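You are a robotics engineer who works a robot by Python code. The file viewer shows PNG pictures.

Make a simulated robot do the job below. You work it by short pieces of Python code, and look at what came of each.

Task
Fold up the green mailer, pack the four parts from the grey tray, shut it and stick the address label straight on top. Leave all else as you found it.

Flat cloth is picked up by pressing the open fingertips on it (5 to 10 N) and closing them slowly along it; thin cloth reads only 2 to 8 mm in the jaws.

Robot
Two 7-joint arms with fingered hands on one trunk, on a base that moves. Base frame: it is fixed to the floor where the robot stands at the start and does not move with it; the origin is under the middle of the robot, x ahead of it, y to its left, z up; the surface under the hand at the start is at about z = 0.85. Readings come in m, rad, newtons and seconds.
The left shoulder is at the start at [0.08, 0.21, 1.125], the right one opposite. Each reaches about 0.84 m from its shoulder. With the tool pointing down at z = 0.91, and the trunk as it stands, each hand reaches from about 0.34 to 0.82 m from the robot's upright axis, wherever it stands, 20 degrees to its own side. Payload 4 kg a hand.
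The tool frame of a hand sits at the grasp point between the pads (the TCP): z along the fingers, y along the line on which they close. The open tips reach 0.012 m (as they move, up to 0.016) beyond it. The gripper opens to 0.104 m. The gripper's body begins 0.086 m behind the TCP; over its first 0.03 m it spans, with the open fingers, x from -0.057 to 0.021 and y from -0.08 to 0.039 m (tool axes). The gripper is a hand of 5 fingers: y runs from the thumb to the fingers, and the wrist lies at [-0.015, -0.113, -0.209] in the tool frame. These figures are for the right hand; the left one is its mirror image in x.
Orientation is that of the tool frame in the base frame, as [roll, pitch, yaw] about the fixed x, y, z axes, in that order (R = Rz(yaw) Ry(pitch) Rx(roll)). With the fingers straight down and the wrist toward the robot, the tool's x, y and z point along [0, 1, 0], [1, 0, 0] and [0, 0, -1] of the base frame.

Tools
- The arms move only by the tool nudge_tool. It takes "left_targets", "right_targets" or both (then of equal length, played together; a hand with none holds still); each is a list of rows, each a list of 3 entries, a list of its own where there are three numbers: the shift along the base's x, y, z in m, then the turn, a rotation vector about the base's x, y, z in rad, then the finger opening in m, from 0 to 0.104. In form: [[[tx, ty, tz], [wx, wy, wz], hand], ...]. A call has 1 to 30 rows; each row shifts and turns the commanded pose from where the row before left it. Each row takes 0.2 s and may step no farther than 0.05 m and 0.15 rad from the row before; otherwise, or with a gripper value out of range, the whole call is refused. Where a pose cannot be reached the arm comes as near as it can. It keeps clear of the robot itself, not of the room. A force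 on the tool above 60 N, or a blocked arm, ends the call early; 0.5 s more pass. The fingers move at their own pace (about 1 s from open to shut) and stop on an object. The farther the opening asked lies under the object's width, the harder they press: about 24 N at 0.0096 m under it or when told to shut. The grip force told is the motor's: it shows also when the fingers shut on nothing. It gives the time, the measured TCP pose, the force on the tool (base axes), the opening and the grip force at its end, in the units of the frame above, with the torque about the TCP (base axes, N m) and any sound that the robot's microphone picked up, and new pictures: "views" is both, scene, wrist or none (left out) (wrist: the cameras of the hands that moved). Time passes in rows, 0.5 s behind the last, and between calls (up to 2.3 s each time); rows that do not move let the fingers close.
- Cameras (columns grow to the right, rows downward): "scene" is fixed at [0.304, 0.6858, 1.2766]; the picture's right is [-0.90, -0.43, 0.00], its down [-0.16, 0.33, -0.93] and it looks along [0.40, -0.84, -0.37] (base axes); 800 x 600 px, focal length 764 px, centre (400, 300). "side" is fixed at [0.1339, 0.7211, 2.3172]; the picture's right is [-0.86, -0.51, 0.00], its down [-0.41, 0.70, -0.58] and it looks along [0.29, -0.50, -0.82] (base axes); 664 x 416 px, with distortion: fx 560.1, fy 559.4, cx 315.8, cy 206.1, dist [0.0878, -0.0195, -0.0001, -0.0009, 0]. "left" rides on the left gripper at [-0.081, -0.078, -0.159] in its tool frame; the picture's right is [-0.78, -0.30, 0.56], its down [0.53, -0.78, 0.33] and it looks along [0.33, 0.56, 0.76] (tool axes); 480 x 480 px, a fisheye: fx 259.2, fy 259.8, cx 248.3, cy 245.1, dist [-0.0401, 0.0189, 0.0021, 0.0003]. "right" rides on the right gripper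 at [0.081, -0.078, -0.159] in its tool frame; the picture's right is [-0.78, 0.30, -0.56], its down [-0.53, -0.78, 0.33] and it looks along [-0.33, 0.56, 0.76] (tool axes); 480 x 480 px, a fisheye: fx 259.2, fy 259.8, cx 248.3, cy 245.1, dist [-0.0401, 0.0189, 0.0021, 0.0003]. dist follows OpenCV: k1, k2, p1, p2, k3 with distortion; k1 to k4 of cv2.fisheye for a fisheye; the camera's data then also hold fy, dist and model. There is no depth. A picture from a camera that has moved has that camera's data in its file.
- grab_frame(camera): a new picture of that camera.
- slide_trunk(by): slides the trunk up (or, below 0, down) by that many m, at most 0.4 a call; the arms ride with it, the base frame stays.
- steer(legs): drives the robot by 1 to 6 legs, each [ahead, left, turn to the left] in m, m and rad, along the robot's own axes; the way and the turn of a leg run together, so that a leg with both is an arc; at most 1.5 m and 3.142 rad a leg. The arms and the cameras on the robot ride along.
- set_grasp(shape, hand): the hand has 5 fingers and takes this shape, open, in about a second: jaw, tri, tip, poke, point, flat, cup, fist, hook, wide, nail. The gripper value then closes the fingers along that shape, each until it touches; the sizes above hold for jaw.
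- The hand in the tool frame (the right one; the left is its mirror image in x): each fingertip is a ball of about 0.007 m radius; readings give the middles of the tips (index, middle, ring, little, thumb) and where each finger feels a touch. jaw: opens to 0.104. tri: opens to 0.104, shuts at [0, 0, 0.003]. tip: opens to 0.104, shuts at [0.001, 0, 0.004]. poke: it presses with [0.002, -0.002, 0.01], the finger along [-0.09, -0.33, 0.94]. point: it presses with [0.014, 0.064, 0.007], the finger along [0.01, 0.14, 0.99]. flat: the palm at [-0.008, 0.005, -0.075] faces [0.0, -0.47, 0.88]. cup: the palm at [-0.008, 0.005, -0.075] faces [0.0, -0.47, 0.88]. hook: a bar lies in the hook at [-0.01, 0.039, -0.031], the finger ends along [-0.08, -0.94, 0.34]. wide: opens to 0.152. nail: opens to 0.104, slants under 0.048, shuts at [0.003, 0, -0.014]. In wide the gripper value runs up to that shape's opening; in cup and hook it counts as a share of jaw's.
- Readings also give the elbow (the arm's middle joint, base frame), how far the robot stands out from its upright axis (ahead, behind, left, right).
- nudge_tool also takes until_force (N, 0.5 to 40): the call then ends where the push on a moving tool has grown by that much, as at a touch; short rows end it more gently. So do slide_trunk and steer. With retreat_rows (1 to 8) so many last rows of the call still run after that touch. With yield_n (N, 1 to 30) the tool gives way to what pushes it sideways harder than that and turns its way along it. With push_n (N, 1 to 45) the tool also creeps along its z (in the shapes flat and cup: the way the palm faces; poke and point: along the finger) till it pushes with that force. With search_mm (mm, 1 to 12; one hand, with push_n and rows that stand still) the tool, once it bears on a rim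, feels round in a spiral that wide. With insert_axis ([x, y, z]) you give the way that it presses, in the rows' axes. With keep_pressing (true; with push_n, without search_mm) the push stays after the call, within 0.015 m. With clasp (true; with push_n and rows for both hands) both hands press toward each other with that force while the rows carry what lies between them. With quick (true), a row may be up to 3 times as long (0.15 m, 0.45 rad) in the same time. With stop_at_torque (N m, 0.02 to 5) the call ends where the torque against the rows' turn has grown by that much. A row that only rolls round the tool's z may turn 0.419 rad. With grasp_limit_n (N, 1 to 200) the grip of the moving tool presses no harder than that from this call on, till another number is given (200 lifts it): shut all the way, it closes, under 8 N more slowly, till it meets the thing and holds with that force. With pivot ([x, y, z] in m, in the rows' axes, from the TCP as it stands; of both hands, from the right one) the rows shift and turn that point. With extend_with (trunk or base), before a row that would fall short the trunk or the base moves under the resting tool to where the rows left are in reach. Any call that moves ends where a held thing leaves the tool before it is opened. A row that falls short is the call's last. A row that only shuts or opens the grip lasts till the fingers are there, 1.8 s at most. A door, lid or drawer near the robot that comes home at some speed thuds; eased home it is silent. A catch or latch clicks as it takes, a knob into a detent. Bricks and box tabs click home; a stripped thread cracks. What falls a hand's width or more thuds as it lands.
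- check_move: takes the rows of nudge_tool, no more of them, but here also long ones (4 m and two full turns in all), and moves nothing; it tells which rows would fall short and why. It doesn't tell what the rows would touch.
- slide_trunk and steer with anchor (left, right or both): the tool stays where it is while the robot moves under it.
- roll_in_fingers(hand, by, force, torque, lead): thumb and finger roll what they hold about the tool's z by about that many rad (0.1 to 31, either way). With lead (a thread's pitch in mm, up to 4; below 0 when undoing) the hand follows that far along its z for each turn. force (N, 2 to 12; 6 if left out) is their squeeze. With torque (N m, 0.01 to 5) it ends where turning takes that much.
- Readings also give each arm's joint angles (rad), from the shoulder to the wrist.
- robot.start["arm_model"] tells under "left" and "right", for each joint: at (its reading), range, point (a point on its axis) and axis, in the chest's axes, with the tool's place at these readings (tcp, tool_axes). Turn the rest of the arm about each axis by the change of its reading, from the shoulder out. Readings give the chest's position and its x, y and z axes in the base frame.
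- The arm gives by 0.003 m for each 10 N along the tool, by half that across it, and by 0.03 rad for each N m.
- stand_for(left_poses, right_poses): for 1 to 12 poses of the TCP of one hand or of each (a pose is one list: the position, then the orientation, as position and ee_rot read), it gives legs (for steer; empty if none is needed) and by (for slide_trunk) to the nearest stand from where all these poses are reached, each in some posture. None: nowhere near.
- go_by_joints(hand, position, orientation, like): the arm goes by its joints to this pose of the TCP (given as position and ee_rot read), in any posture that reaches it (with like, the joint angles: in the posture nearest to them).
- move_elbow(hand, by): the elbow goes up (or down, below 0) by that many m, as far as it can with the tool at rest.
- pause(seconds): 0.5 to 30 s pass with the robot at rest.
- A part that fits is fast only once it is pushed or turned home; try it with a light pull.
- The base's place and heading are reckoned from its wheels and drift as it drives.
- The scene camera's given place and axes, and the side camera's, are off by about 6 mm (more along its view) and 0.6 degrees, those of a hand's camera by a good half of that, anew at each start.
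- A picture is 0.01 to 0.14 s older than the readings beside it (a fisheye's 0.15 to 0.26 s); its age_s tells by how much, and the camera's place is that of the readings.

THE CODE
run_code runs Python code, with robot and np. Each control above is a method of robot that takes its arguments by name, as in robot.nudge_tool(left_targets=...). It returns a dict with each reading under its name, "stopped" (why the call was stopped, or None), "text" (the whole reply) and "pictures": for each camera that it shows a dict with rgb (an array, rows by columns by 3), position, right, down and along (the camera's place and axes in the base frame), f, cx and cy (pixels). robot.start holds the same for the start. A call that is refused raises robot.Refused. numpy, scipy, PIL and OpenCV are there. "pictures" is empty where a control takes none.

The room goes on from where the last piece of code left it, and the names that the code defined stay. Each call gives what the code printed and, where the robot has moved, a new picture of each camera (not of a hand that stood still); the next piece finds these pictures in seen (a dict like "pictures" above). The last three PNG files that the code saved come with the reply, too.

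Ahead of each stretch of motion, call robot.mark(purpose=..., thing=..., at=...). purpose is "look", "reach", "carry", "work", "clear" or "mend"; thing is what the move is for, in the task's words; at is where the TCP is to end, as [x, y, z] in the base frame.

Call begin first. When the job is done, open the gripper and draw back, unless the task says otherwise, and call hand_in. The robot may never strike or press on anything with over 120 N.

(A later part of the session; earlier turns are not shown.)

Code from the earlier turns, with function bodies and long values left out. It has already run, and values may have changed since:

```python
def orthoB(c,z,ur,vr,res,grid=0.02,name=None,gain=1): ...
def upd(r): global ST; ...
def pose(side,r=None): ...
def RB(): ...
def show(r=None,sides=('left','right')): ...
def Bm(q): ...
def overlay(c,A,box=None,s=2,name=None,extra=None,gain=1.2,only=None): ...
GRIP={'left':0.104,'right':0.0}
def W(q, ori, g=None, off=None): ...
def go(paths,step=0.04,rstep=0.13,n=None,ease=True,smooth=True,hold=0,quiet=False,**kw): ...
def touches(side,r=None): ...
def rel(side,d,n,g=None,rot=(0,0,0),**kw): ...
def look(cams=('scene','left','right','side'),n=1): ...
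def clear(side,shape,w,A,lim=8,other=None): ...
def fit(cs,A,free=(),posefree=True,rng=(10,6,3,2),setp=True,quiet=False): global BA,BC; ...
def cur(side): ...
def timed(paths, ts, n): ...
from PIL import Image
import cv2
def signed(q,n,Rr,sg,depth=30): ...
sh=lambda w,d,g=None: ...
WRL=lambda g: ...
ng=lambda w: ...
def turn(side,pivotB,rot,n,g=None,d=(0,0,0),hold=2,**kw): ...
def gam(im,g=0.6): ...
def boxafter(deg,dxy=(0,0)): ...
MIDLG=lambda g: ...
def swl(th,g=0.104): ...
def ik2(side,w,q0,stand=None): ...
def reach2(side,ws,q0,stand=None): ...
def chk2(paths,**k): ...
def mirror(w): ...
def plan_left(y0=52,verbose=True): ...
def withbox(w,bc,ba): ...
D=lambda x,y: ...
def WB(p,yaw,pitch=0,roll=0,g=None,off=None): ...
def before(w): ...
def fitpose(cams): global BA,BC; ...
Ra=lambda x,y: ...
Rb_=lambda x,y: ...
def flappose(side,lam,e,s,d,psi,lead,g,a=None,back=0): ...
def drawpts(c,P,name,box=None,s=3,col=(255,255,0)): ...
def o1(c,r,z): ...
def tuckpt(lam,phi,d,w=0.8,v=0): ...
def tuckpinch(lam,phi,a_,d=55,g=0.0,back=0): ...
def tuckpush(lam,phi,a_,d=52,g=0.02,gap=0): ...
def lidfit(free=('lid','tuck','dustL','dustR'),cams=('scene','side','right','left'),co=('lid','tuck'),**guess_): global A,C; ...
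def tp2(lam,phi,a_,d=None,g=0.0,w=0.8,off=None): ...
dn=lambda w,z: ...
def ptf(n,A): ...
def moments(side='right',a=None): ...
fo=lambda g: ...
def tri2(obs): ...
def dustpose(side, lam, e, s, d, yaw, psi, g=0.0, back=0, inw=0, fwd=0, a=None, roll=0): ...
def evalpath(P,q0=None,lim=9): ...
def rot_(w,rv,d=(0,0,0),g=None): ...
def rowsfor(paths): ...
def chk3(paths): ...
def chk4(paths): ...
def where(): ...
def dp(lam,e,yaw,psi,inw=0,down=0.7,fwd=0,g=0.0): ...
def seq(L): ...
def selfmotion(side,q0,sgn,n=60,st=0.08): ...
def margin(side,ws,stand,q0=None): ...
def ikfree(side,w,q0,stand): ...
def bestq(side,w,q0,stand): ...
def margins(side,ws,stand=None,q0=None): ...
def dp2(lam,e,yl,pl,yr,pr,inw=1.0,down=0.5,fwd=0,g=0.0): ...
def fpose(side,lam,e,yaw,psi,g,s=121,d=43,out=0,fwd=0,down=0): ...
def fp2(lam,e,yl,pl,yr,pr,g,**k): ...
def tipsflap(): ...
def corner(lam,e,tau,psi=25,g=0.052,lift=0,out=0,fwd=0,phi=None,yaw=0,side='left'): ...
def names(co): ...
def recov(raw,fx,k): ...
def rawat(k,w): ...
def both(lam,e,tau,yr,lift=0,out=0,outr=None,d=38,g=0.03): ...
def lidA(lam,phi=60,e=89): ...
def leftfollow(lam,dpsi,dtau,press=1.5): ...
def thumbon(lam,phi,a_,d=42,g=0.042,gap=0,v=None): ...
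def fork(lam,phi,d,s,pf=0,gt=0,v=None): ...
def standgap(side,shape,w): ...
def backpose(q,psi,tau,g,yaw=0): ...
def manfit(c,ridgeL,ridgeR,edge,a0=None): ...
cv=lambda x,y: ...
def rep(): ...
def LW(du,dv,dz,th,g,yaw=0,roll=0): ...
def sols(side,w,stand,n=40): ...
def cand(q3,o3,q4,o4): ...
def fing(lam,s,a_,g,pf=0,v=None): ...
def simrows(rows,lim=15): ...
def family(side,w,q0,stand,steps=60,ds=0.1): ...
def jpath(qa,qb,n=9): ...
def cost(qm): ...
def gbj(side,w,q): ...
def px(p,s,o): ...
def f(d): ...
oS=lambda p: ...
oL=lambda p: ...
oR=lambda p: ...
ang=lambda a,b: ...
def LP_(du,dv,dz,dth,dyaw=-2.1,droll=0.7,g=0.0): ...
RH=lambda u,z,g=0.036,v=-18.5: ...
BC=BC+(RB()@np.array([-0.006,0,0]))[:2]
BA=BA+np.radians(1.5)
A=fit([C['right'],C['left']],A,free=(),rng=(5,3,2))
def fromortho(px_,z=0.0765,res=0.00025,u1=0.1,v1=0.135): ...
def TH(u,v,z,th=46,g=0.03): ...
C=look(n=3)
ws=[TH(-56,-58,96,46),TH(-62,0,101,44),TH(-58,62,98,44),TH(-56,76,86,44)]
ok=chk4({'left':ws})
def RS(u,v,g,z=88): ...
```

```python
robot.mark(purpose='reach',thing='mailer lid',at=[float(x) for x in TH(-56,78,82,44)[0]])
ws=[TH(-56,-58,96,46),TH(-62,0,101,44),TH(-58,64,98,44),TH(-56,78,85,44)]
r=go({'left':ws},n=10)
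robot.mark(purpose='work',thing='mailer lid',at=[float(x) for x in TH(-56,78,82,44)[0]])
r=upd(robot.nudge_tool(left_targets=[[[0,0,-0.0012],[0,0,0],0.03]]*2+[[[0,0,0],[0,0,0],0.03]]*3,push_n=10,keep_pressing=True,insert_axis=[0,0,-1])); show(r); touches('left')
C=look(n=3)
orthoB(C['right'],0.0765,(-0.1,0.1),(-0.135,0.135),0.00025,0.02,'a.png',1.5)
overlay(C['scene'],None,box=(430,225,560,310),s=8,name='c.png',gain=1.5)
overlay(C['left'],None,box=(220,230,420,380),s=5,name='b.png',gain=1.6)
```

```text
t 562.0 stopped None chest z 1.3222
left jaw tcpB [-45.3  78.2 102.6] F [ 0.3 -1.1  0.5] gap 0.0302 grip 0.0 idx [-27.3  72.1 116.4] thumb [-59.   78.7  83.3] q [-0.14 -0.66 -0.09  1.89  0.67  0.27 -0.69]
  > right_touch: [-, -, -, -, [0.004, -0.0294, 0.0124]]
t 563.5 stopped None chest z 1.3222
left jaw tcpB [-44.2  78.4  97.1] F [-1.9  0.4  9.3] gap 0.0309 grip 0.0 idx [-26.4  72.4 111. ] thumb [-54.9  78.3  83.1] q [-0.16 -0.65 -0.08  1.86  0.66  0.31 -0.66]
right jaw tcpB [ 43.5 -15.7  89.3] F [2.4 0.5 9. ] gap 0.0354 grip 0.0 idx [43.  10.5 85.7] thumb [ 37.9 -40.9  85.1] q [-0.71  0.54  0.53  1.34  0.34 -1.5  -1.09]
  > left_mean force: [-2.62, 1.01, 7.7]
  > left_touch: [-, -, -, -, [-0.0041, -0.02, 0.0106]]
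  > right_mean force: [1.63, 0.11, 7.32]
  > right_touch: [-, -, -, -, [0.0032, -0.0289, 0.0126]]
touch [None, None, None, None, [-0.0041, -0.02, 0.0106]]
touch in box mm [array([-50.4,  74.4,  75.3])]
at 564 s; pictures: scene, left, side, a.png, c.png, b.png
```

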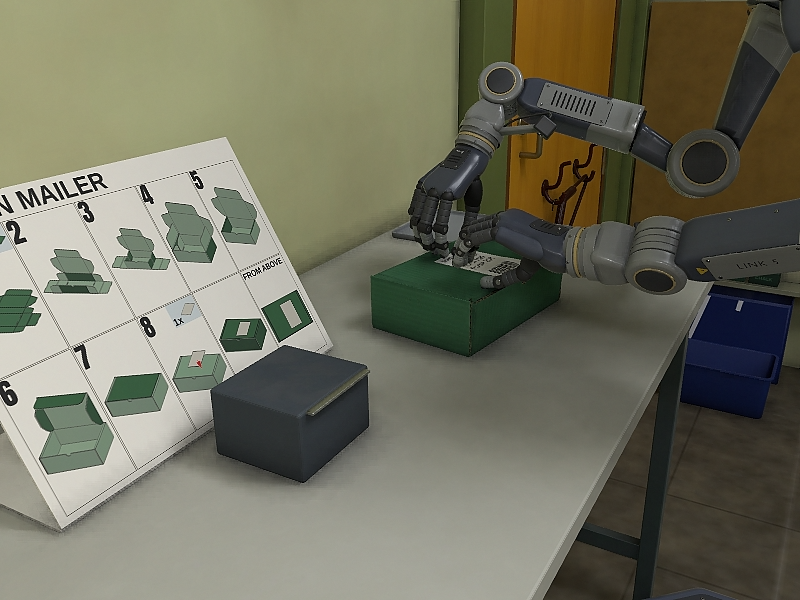

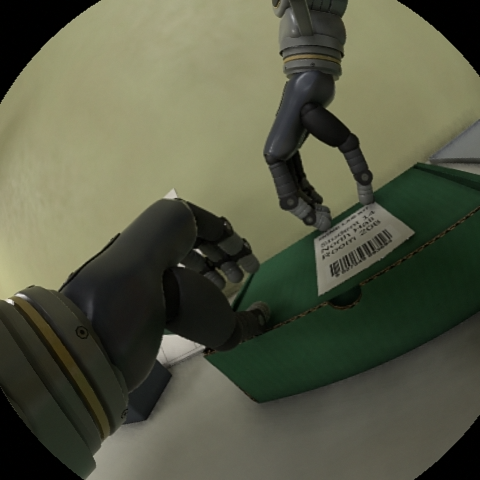

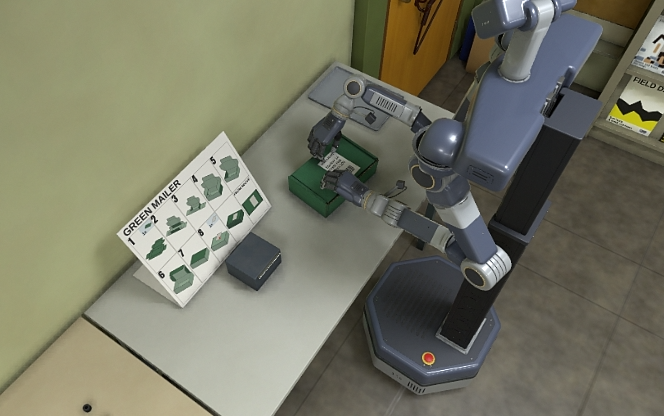

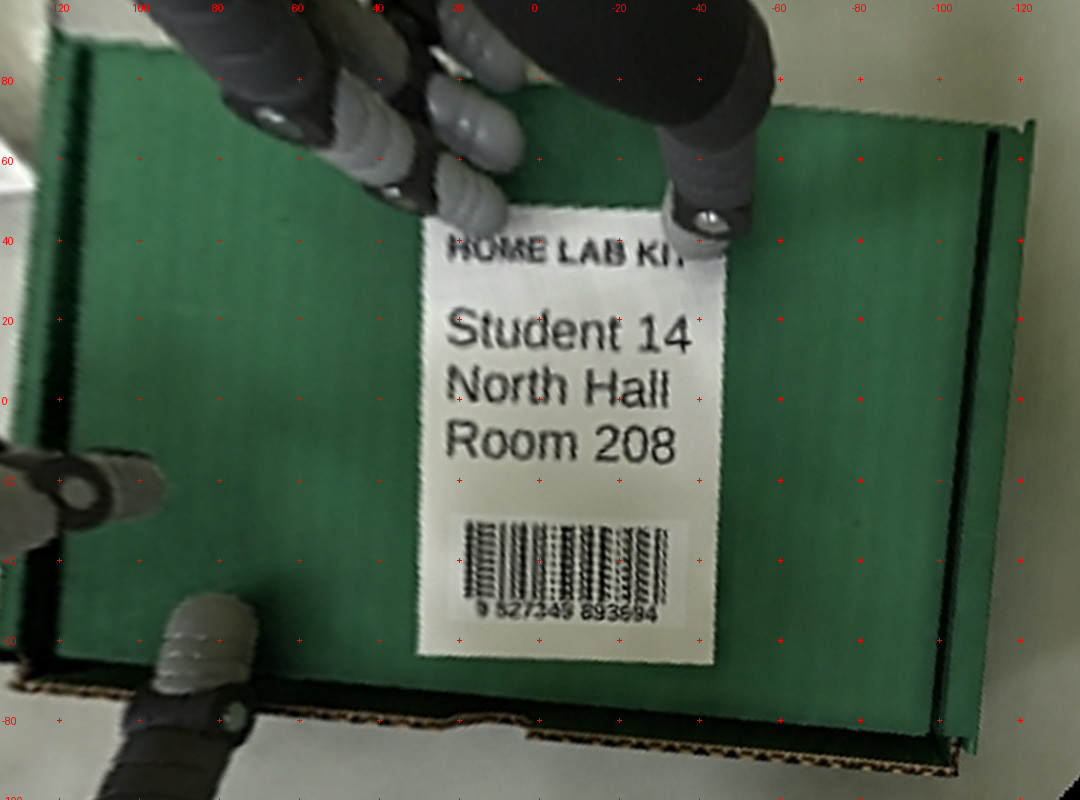

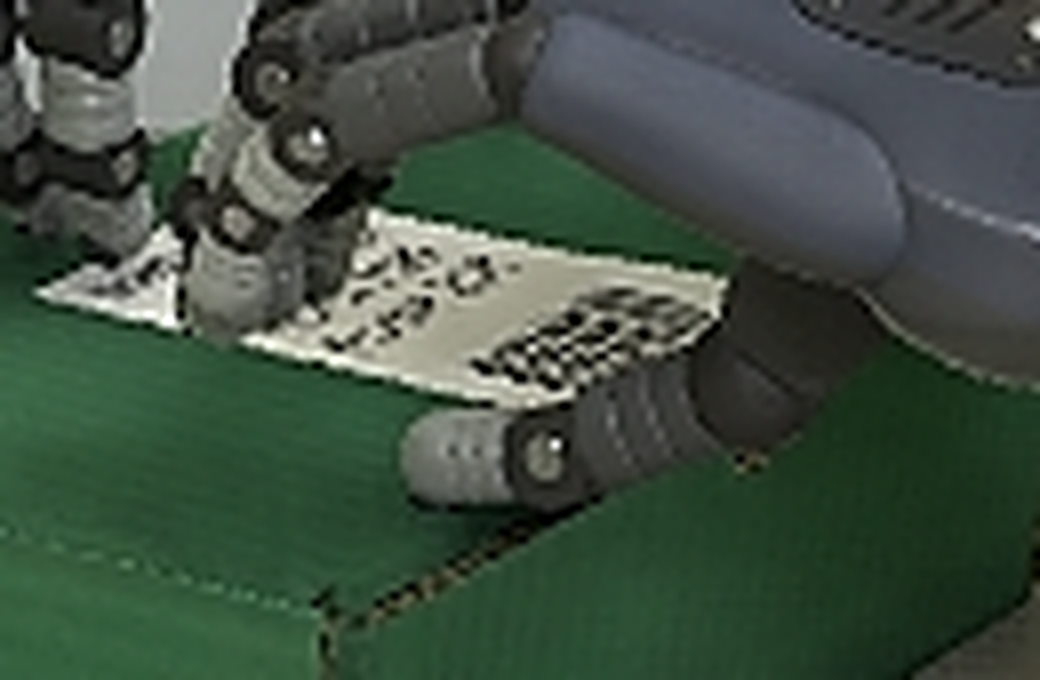

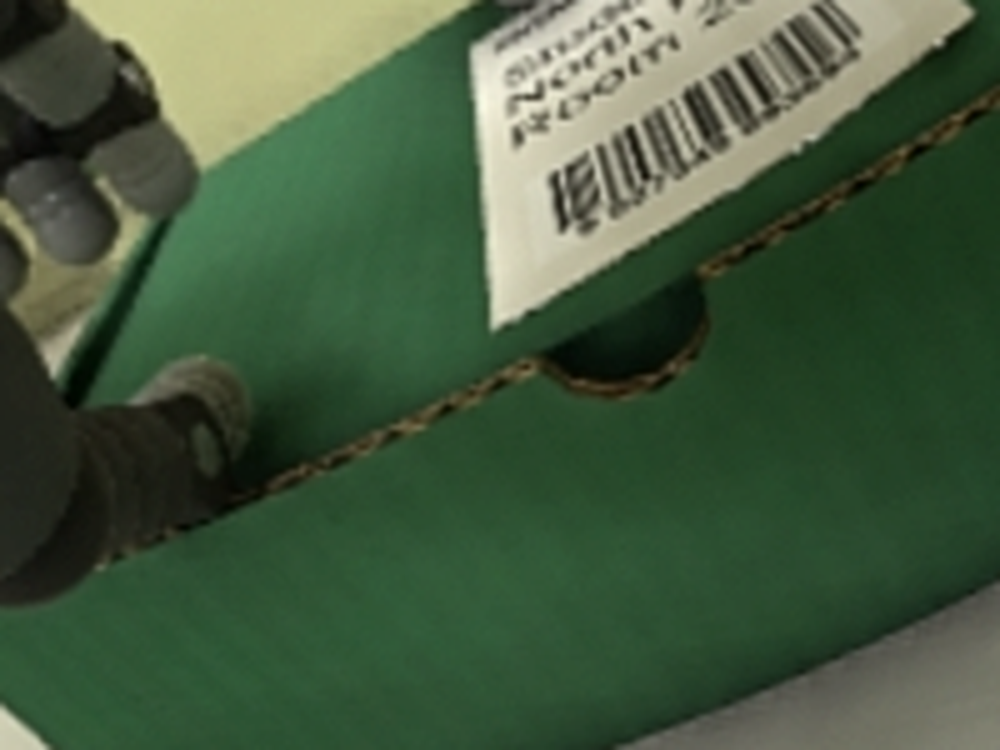

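```python
robot.mark(purpose='work',thing='address label',at=[float(x) for x in Bm((-56,-7,88))])
steps=[((-3,3,0),(-1.2,-1.5,0)),((-5,3,0),(-1.0,-1.5,0)),((-7,1.5,0),(0,0,0))]+[((-8.5,0.1,-0.1),(0,0,0))]*9+[((-5,0,0),(0,0,0)),((-2,0,0),(0,0,0))]
rows=[[[float(x) for x in RB()@np.array(d)*1e-3],[float(x) for x in RB()@np.radians(w)],0.036] for d,w in steps]
r=upd(robot.nudge_tool(right_targets=rows,push_n=8,keep_pressing=True,insert_axis=[0,0,-1])); show(r); touches('right')
C=look(n=3)
orthoB(C['right'],0.0765,(-0.1,0.1),(-0.135,0.135),0.00025,0.02,'a.png',1.5)
overlay(C['side'],None,box=(285,130,385,220),s=10,name='c.png',gain=1.3)
overlay(C['left'],None,box=(240,150,460,350),s=4.5,name='b.png',gain=1.6)
```

```text
t 566.8 stopped None chest z 1.3227
left jaw tcpB [-42.2  79.3  99.9] F [ 4.4  0.2 10.9] gap 0.0321 grip 0.0 idx [-24.5  73.4 114. ] thumb [-55.9  79.   80.9] q [-0.16 -0.65 -0.08  1.87  0.66  0.3  -0.67]
right jaw tcpB [-53.   -5.8  86.5] F [ 2.5 -0.4  7.6] gap 0.036 grip 0.1 idx [-53.3  20.4  82.2] thumb [-58.1 -32.8  83.4] q [-0.92  0.23  0.45  1.7   0.35 -1.43 -0.85]
  > left_touch: [-, -, -, -, [-0.0042, -0.0259, 0.0124]]
  > right_touch: [[0.0098, 0.0252, 0.012], -, -, -, [0.0044, -0.0303, 0.0131]]
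touch [[0.0098, 0.0252, 0.012], None, None, None, [0.0044, -0.0303, 0.0131]]
touch in box mm [array([-56.7,  20.9,  74.2]), array([-62.6, -34.6,  72.7])]
at 567 s; pictures: scene, right, left, side, a.png, c.png, b.png
```

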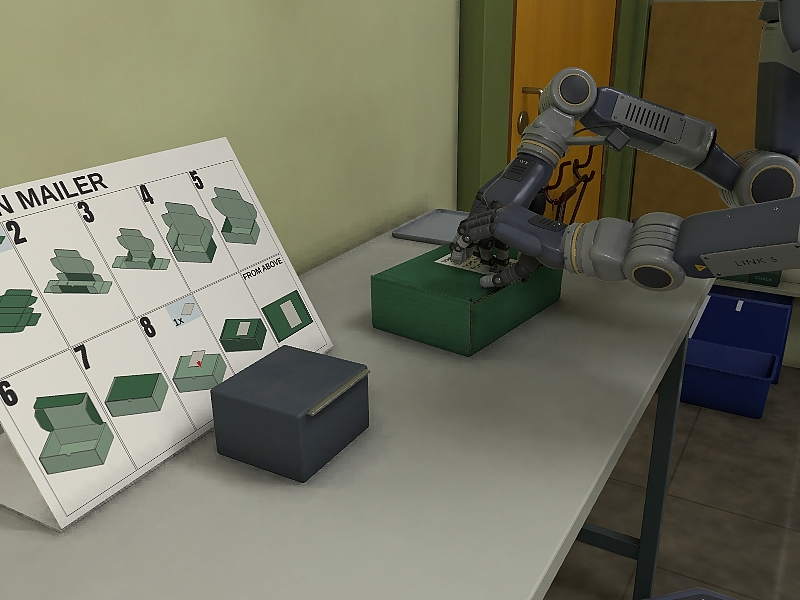

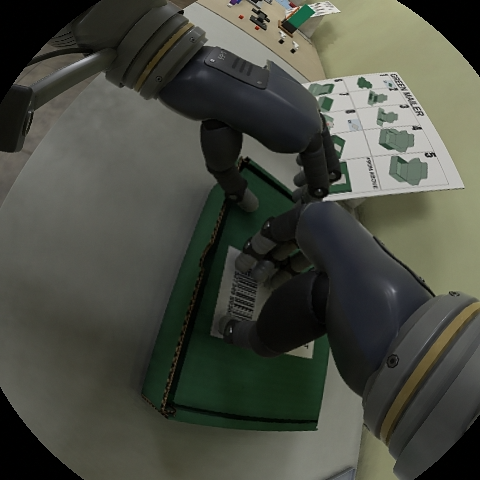

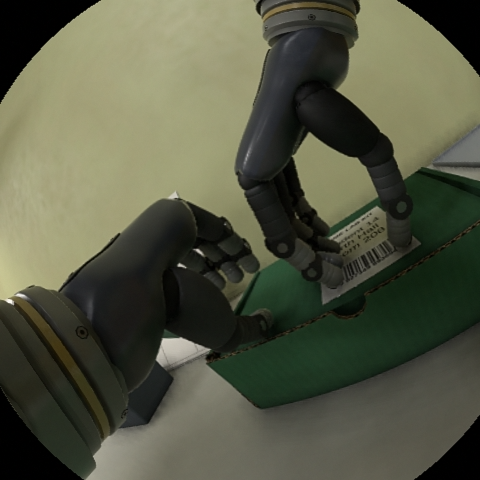

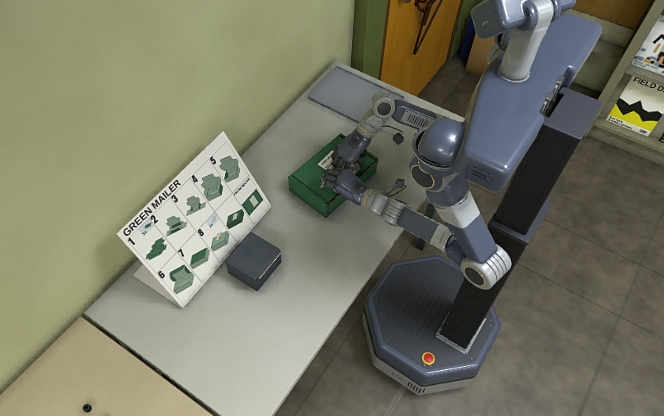

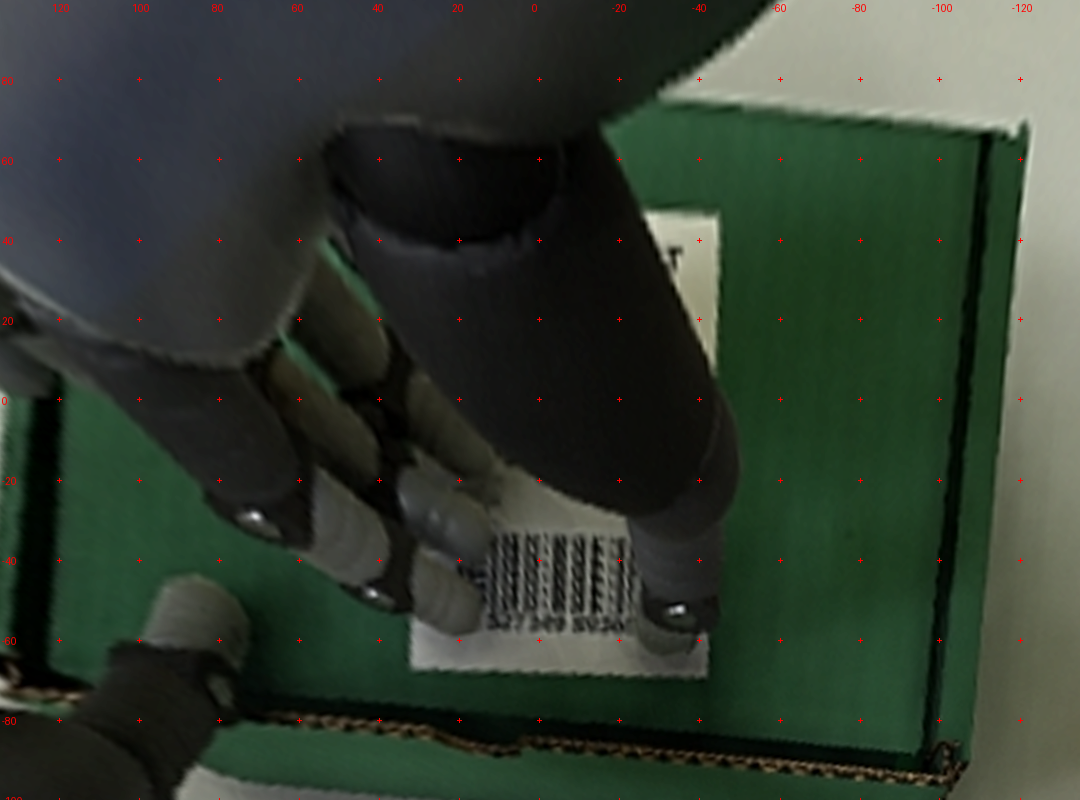

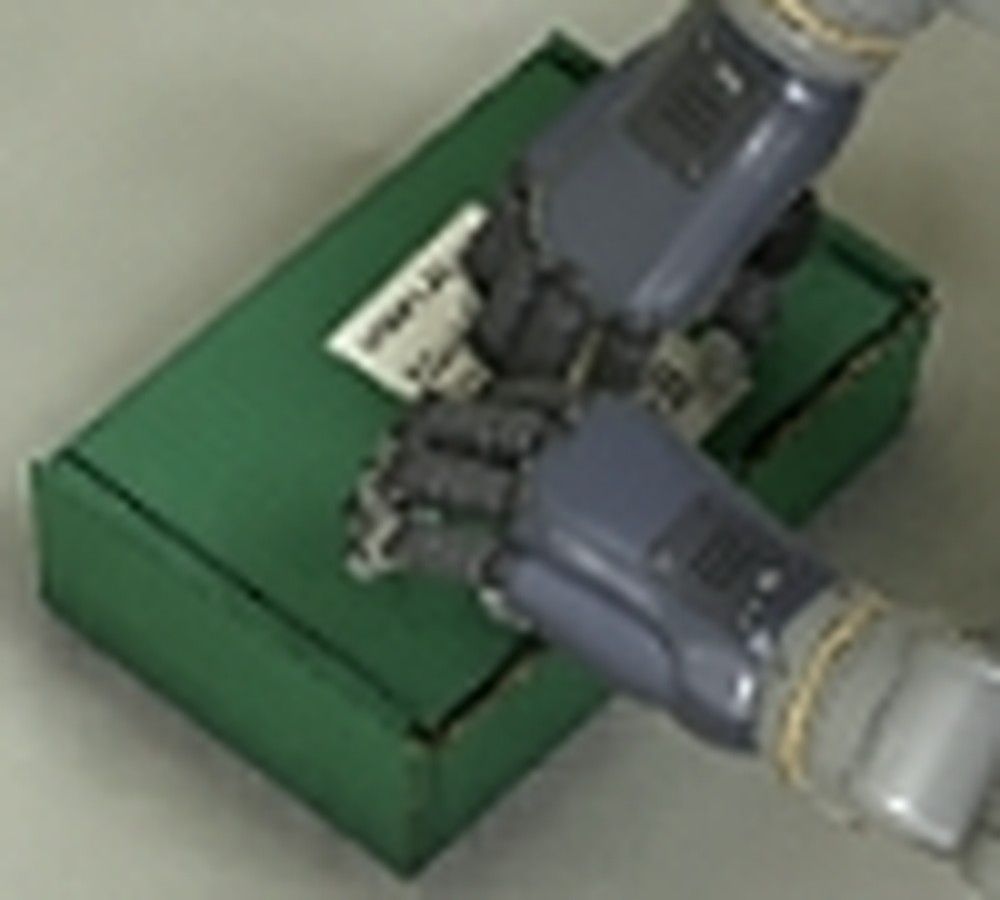

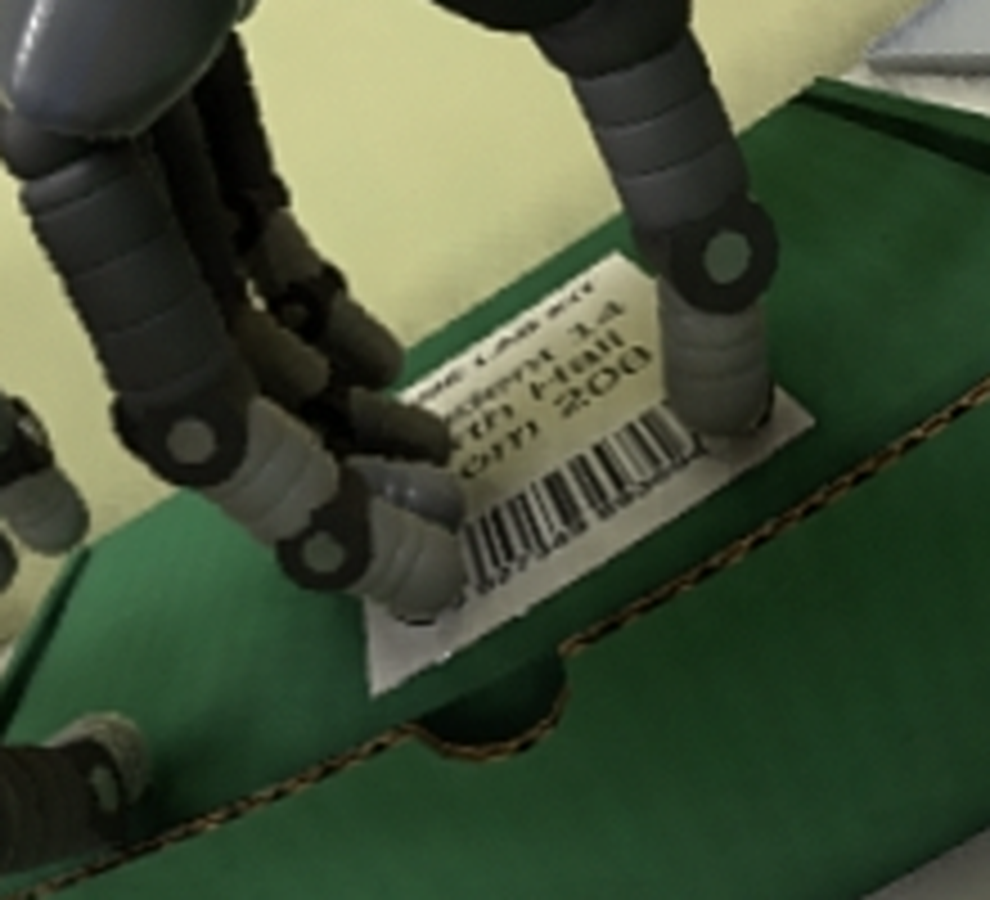

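```python
robot.mark(purpose='work',thing='address label',at=[float(x) for x in Bm((39,-8,90))])
steps=[((0,-6,0.7),(-1.5,0,0)),((1,-10,0.7),(-1.5,0,0)),((4,-9,0),(0,0,0)),((8,-3,0.1),(0,0,0))]+[((9.3,-0.2,0.2),(0,0,0))]*7+[((8,3,0.1),(0,0,0)),((4,8,0),(0,0,0)),((2,9,0),(0,0,0)),((0,6,0),(0,0,0))]
rows=[[[float(x) for x in RB()@np.array(d)*1e-3],[float(x) for x in RB()@np.radians(w)],0.036] for d,w in steps]
r=upd(robot.nudge_tool(right_targets=rows,push_n=7,insert_axis=[0,0,-1])); show(r); touches('right')
C=look(n=3)
orthoB(C['right'],0.0755,(-0.1,0.1),(-0.135,0.135),0.00025,0.02,'a.png',1.5)
overlay(C['left'],None,box=(240,150,460,350),s=4.5,name='b.png',gain=1.6)
```

```text
t 570.3 stopped None chest z 1.3225
left jaw tcpB [-43.9  78.1  99.8] F [1.4 1.2 8.9] gap 0.0322 grip 0.1 idx [-26.1  72.1 113.8] thumb [-56.9  77.5  81.3] q [-0.16 -0.65 -0.08  1.87  0.66  0.3  -0.67]
right jaw tcpB [ 37.5 -11.1  90.5] F [-1.4 -3.4  9. ] gap 0.0346 grip 0.0 idx [37.3 12.5 85.8] thumb [ 32.7 -37.1  87.7] q [-0.73  0.52  0.45  1.39  0.26 -1.48 -1.03]
  > left_touch: [-, -, -, -, [-0.0043, -0.025, 0.0122]]
  > right_touch: [[0.0086, 0.0242, 0.0117], -, -, -, -]
touch [[0.0086, 0.0242, 0.0117], None, None, None, None]
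touch in box mm [array([34.6, 13.7, 77.3])]
at 570 s; pictures: scene, right, side, a.png, b.png
```

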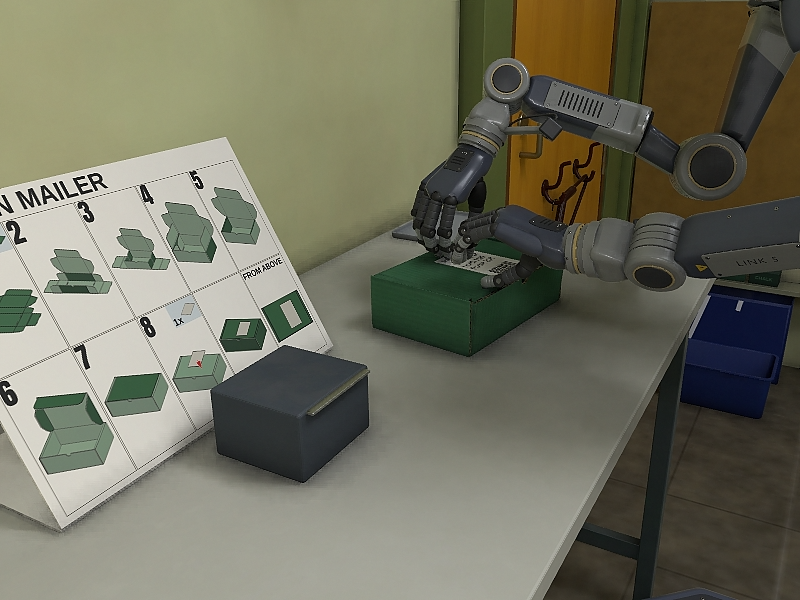

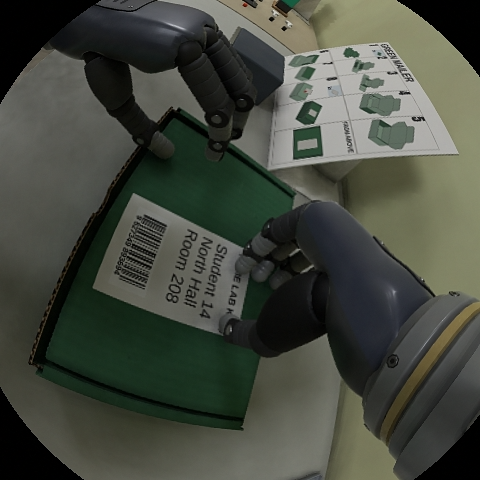

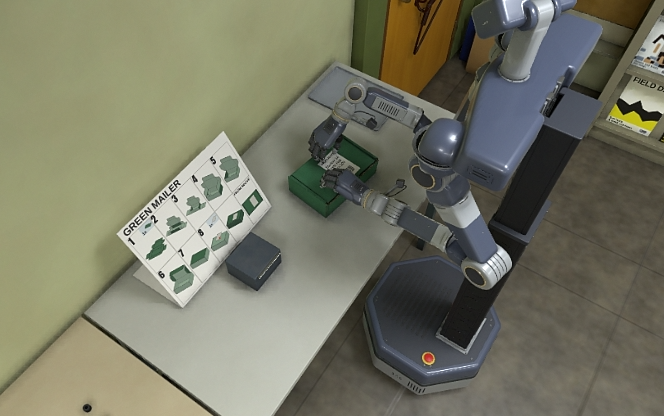

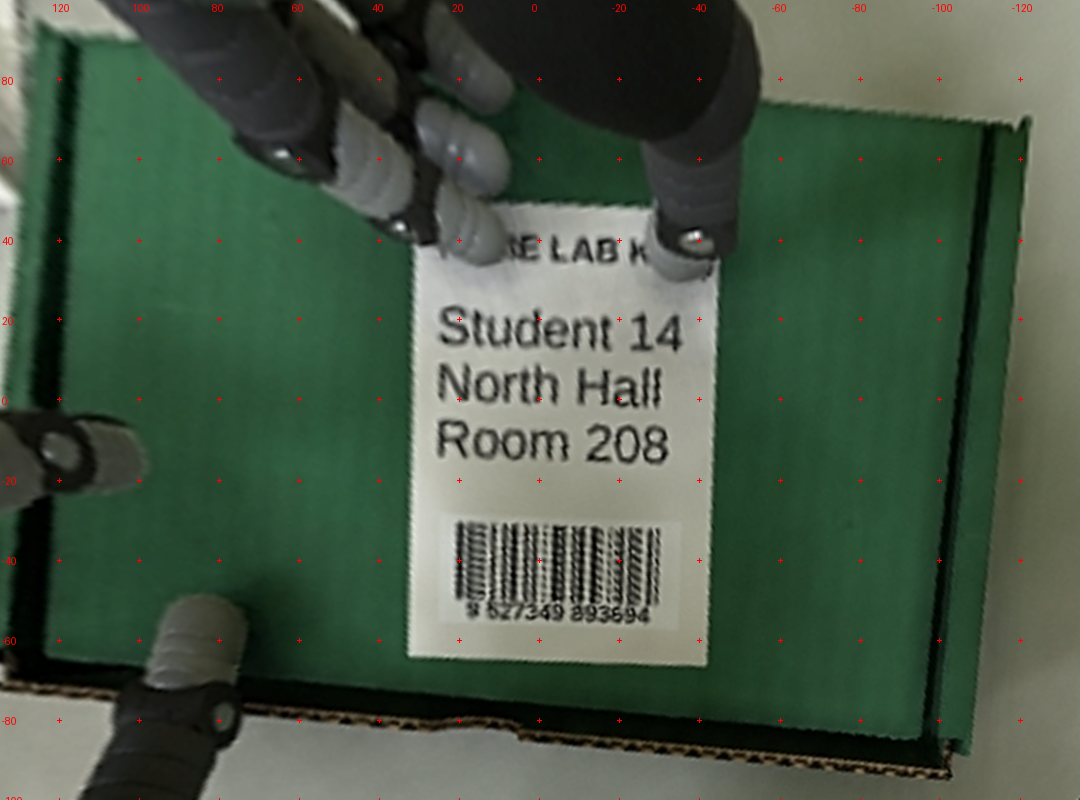

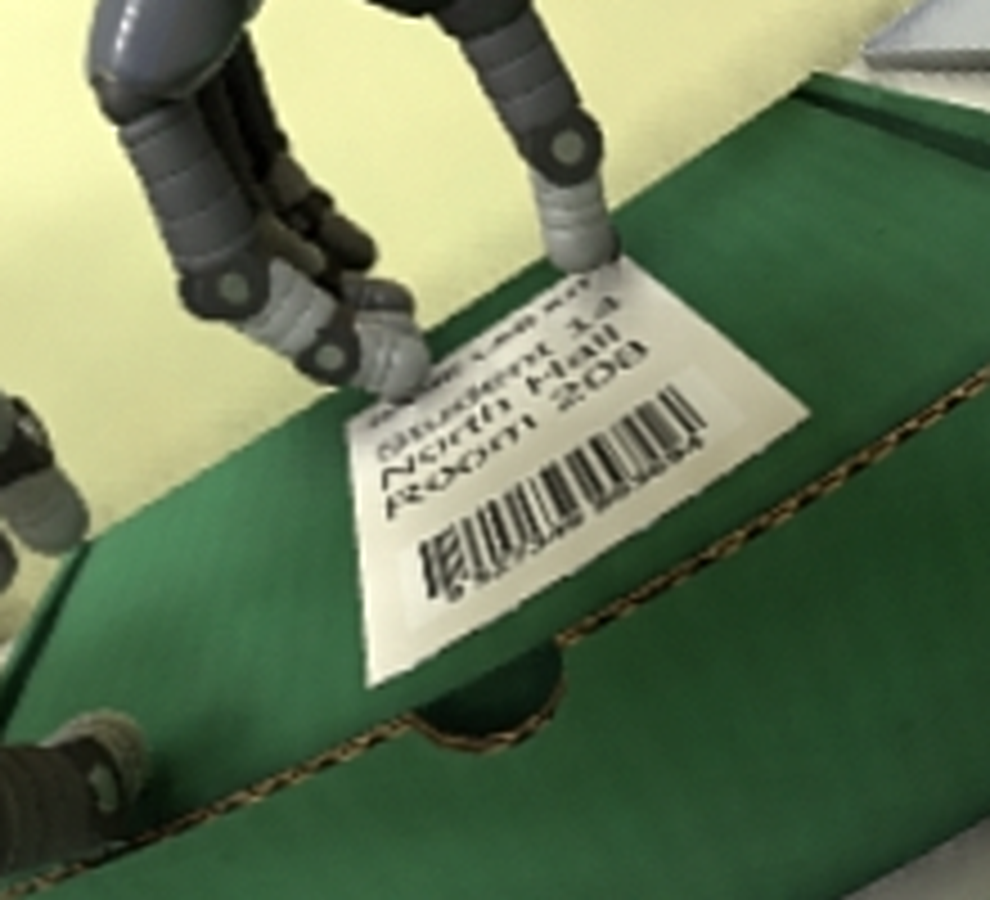

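```python
lw=[TH(-60,82,108,44),W((-100,140,165),(0,48,0),0.06),W((-135,215,200),(0,52,0),0.09)]
rw=[W((37,-14,116),(79,-1,0),0.038),W((5,-90,175),(62,6,0),0.062),W((-55,-190,215),(42,16,0),0.09)]
rows=timed({'left':lw,'right':rw},[0.25,0.62,1.0],14)
t=robot.check_move(**rows)['text']; ok=[l[:260] for l in t.split('\n') if 'short' in l or 'every row' in l]; print(ok,margins('left',lw),margins('right',rw))
simrows(rows,6)
if ok==['every row is in reach']:
    robot.mark(purpose='clear',thing='green mailer',at=[float(x) for x in rw[-1][0]])
    r=upd(robot.nudge_tool(**rows)); GRIP['left']=GRIP['right']=0.09; show(r)
    C=look(n=4)
    overlay(C['scene'],None,box=(350,210,590,370),s=4.5,name='a.png',gain=1.5)
    overlay(C['right'],None,s=2,name='b.png',gain=1.3)
    overlay(C['side'],None,box=(200,50,440,300),s=4,name='c.png',gain=1.1)
```

```text
['every row is in reach'] ([0.48, 0.22, 0.43], [0.9, -0.7, 0.3, 2.1, -1.3, 1.2, 1.4]) ([0.76, 0.7, 0.23], [1.6, 0.8, -1.8, 2.3, 0.8, -1.0, -0.0])
0 L lid:th2 2; | stand 191 disp 222 | R lid:idx1 5; lid:mid1 5;
1 L  | stand 194 disp 223 | R 
2 L  | stand 198 disp 224 | R 
3 L  | stand 202 disp 225 | R 
4 L  | stand 208 disp 222 | R 
5 L  | stand 216 disp 216 | R 
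6 L  | stand 227 disp 208 | R 
7 L  | stand 238 disp 202 | R 
8 L  | stand 247 disp 199 | R 
9 L  | stand 255 disp 197 | R 
10 L  | stand 264 disp 195 | R 
11 L  | stand 273 disp 189 | R 
12 L  | stand 280 disp 184 | R 
13 L  | stand 284 disp 181 | R 
t 574.0 stopped None chest z 1.3249
left jaw tcpB [-136.2  215.7  193.3] F [ 0.7  0.4 -0.8] gap 0.0915 grip 0.0 idx [-100.6  210.1  231.6] thumb [-166.6  216.4  150.7] q [-0.29 -1.16  0.46  2.11  0.07  0.54  0.36]
right jaw tcpB [ -56.1 -189.9  211.2] F [-0.7  0.3 -0.2] gap 0.0919 grip 0.0 idx [ -21.7 -151.4  220.8] thumb [ -92.9 -224.6  194. ] q [-0.63 -0.11  0.73  2.34  0.65 -1.5  -0.54]
at 574 s; pictures: scene, right, left, side, a.png, b.png, c.png
```

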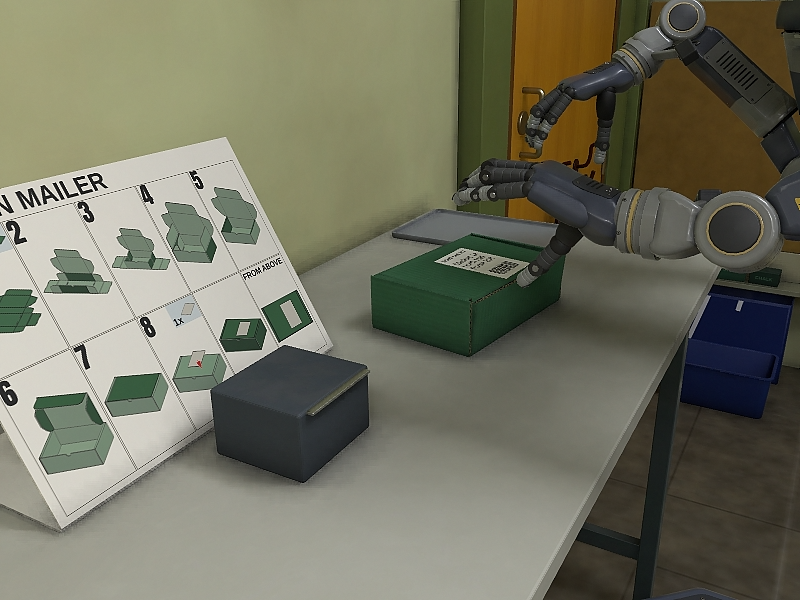

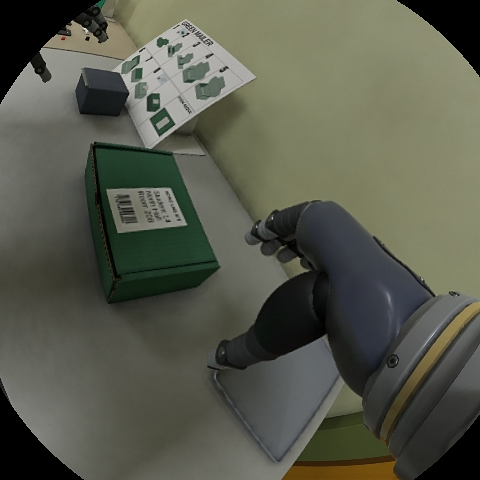

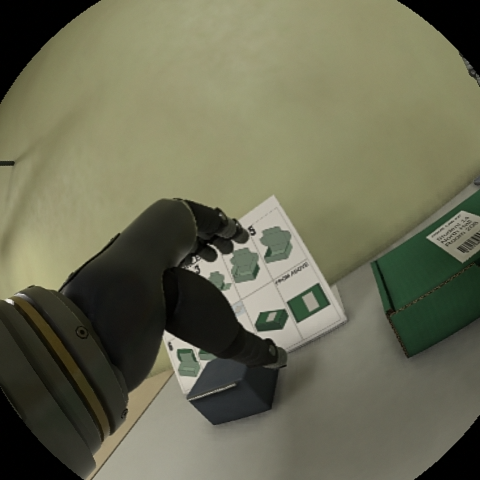

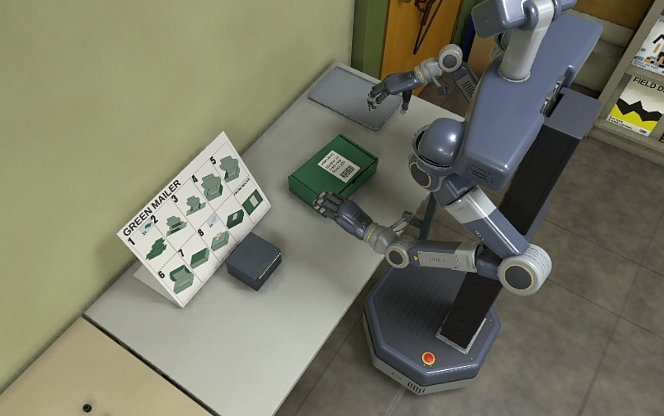

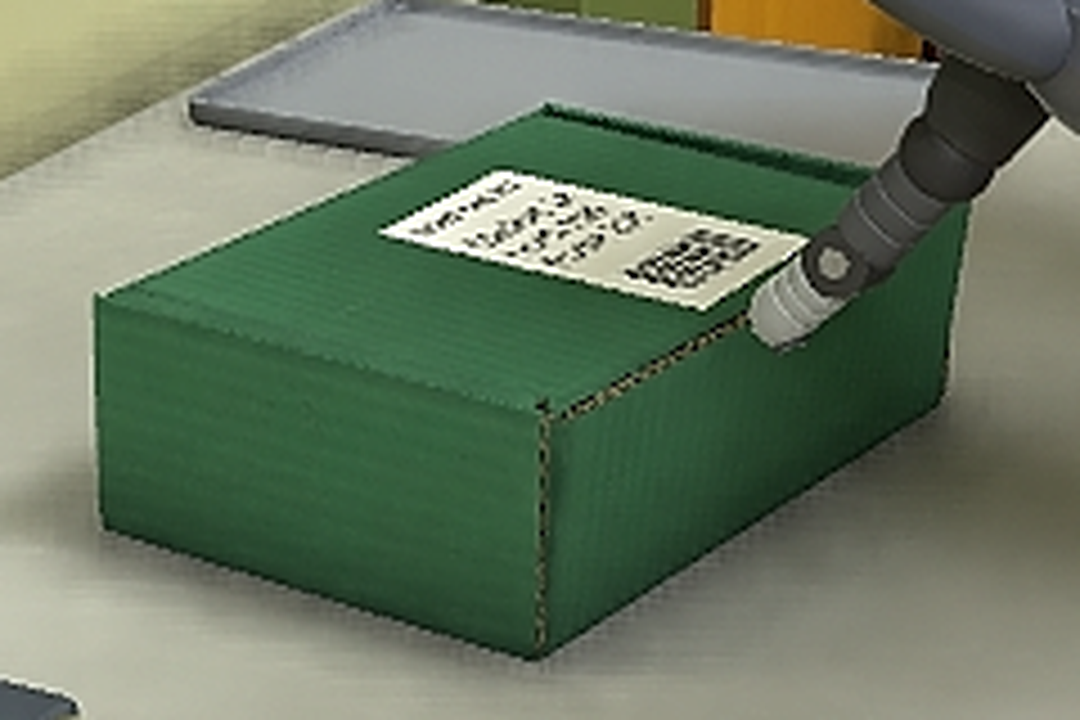

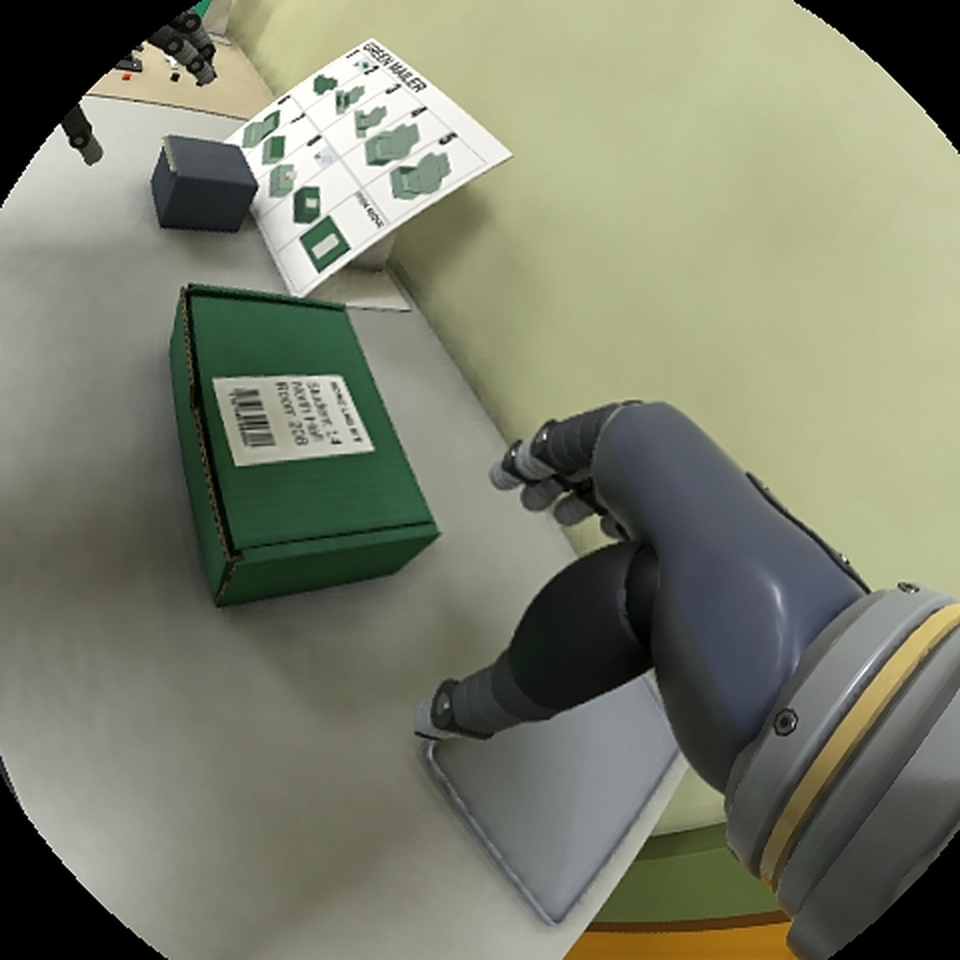

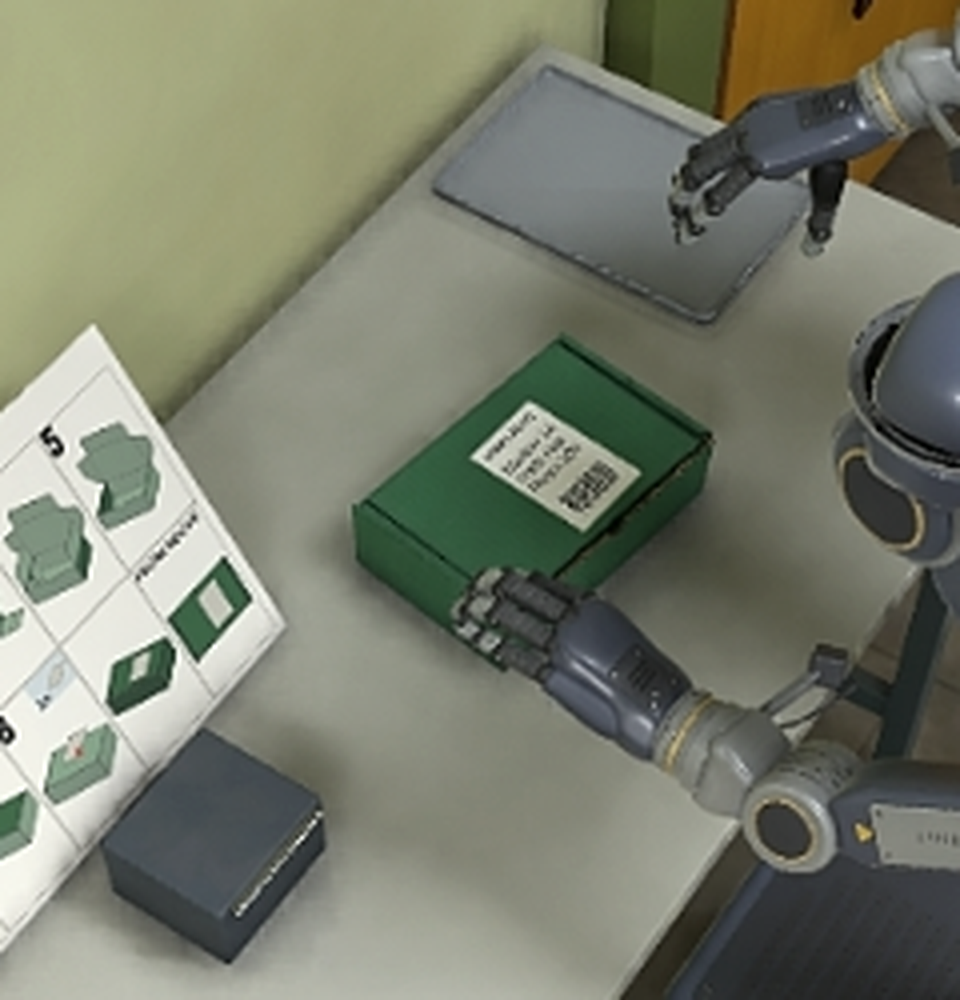

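```python
BA=BA-np.radians(5.3); BC=BC+(RB()@np.array([0.001,0.005,0]))[:2]
A=fit([C['right'],C['left']],A,free=(),rng=(5,3,2))
im=orthoB(C['right'],0.075,(-0.1,0.1),(-0.135,0.135),0.00025,None,'a.png',1.5)
a=np.array(im).astype(float); m=((a[...,0]>120)&(a[...,2]>100)&(a[...,0]>0.85*a[...,1])).astype(np.uint8); m[:130]=0; m[700:]=0; m[:,:300]=0; m[:,900:]=0
cn=max(cv2.findContours(m,cv2.RETR_EXTERNAL,cv2.CHAIN_APPROX_NONE)[0],key=cv2.contourArea); (cx,cy),(w_,h_),an=cv2.minAreaRect(cn)
print('label centre u,v',round(100-cy*0.25,1),round(135-cx*0.25,1),'size',round(w_*.25),round(h_*.25),'angle',round((an+45)%90-45,1))
s0=robot.start['pictures']; 
Image.fromarray(np.vstack([s0['side']['rgb'],C['side']['rgb']])).resize((996,1248)).save('b.png')
Image.fromarray(np.vstack([s0['scene']['rgb'],C['scene']['rgb']])).save('c.png')
```

```text
fit n 445 med 0.77 centre [ 0.656  -0.2735] yaw -11.82 {}
label centre u,v -9.6 -13.4 size 118 78 angle -4.0
at 574 s; pictures: a.png, b.png, c.png
```

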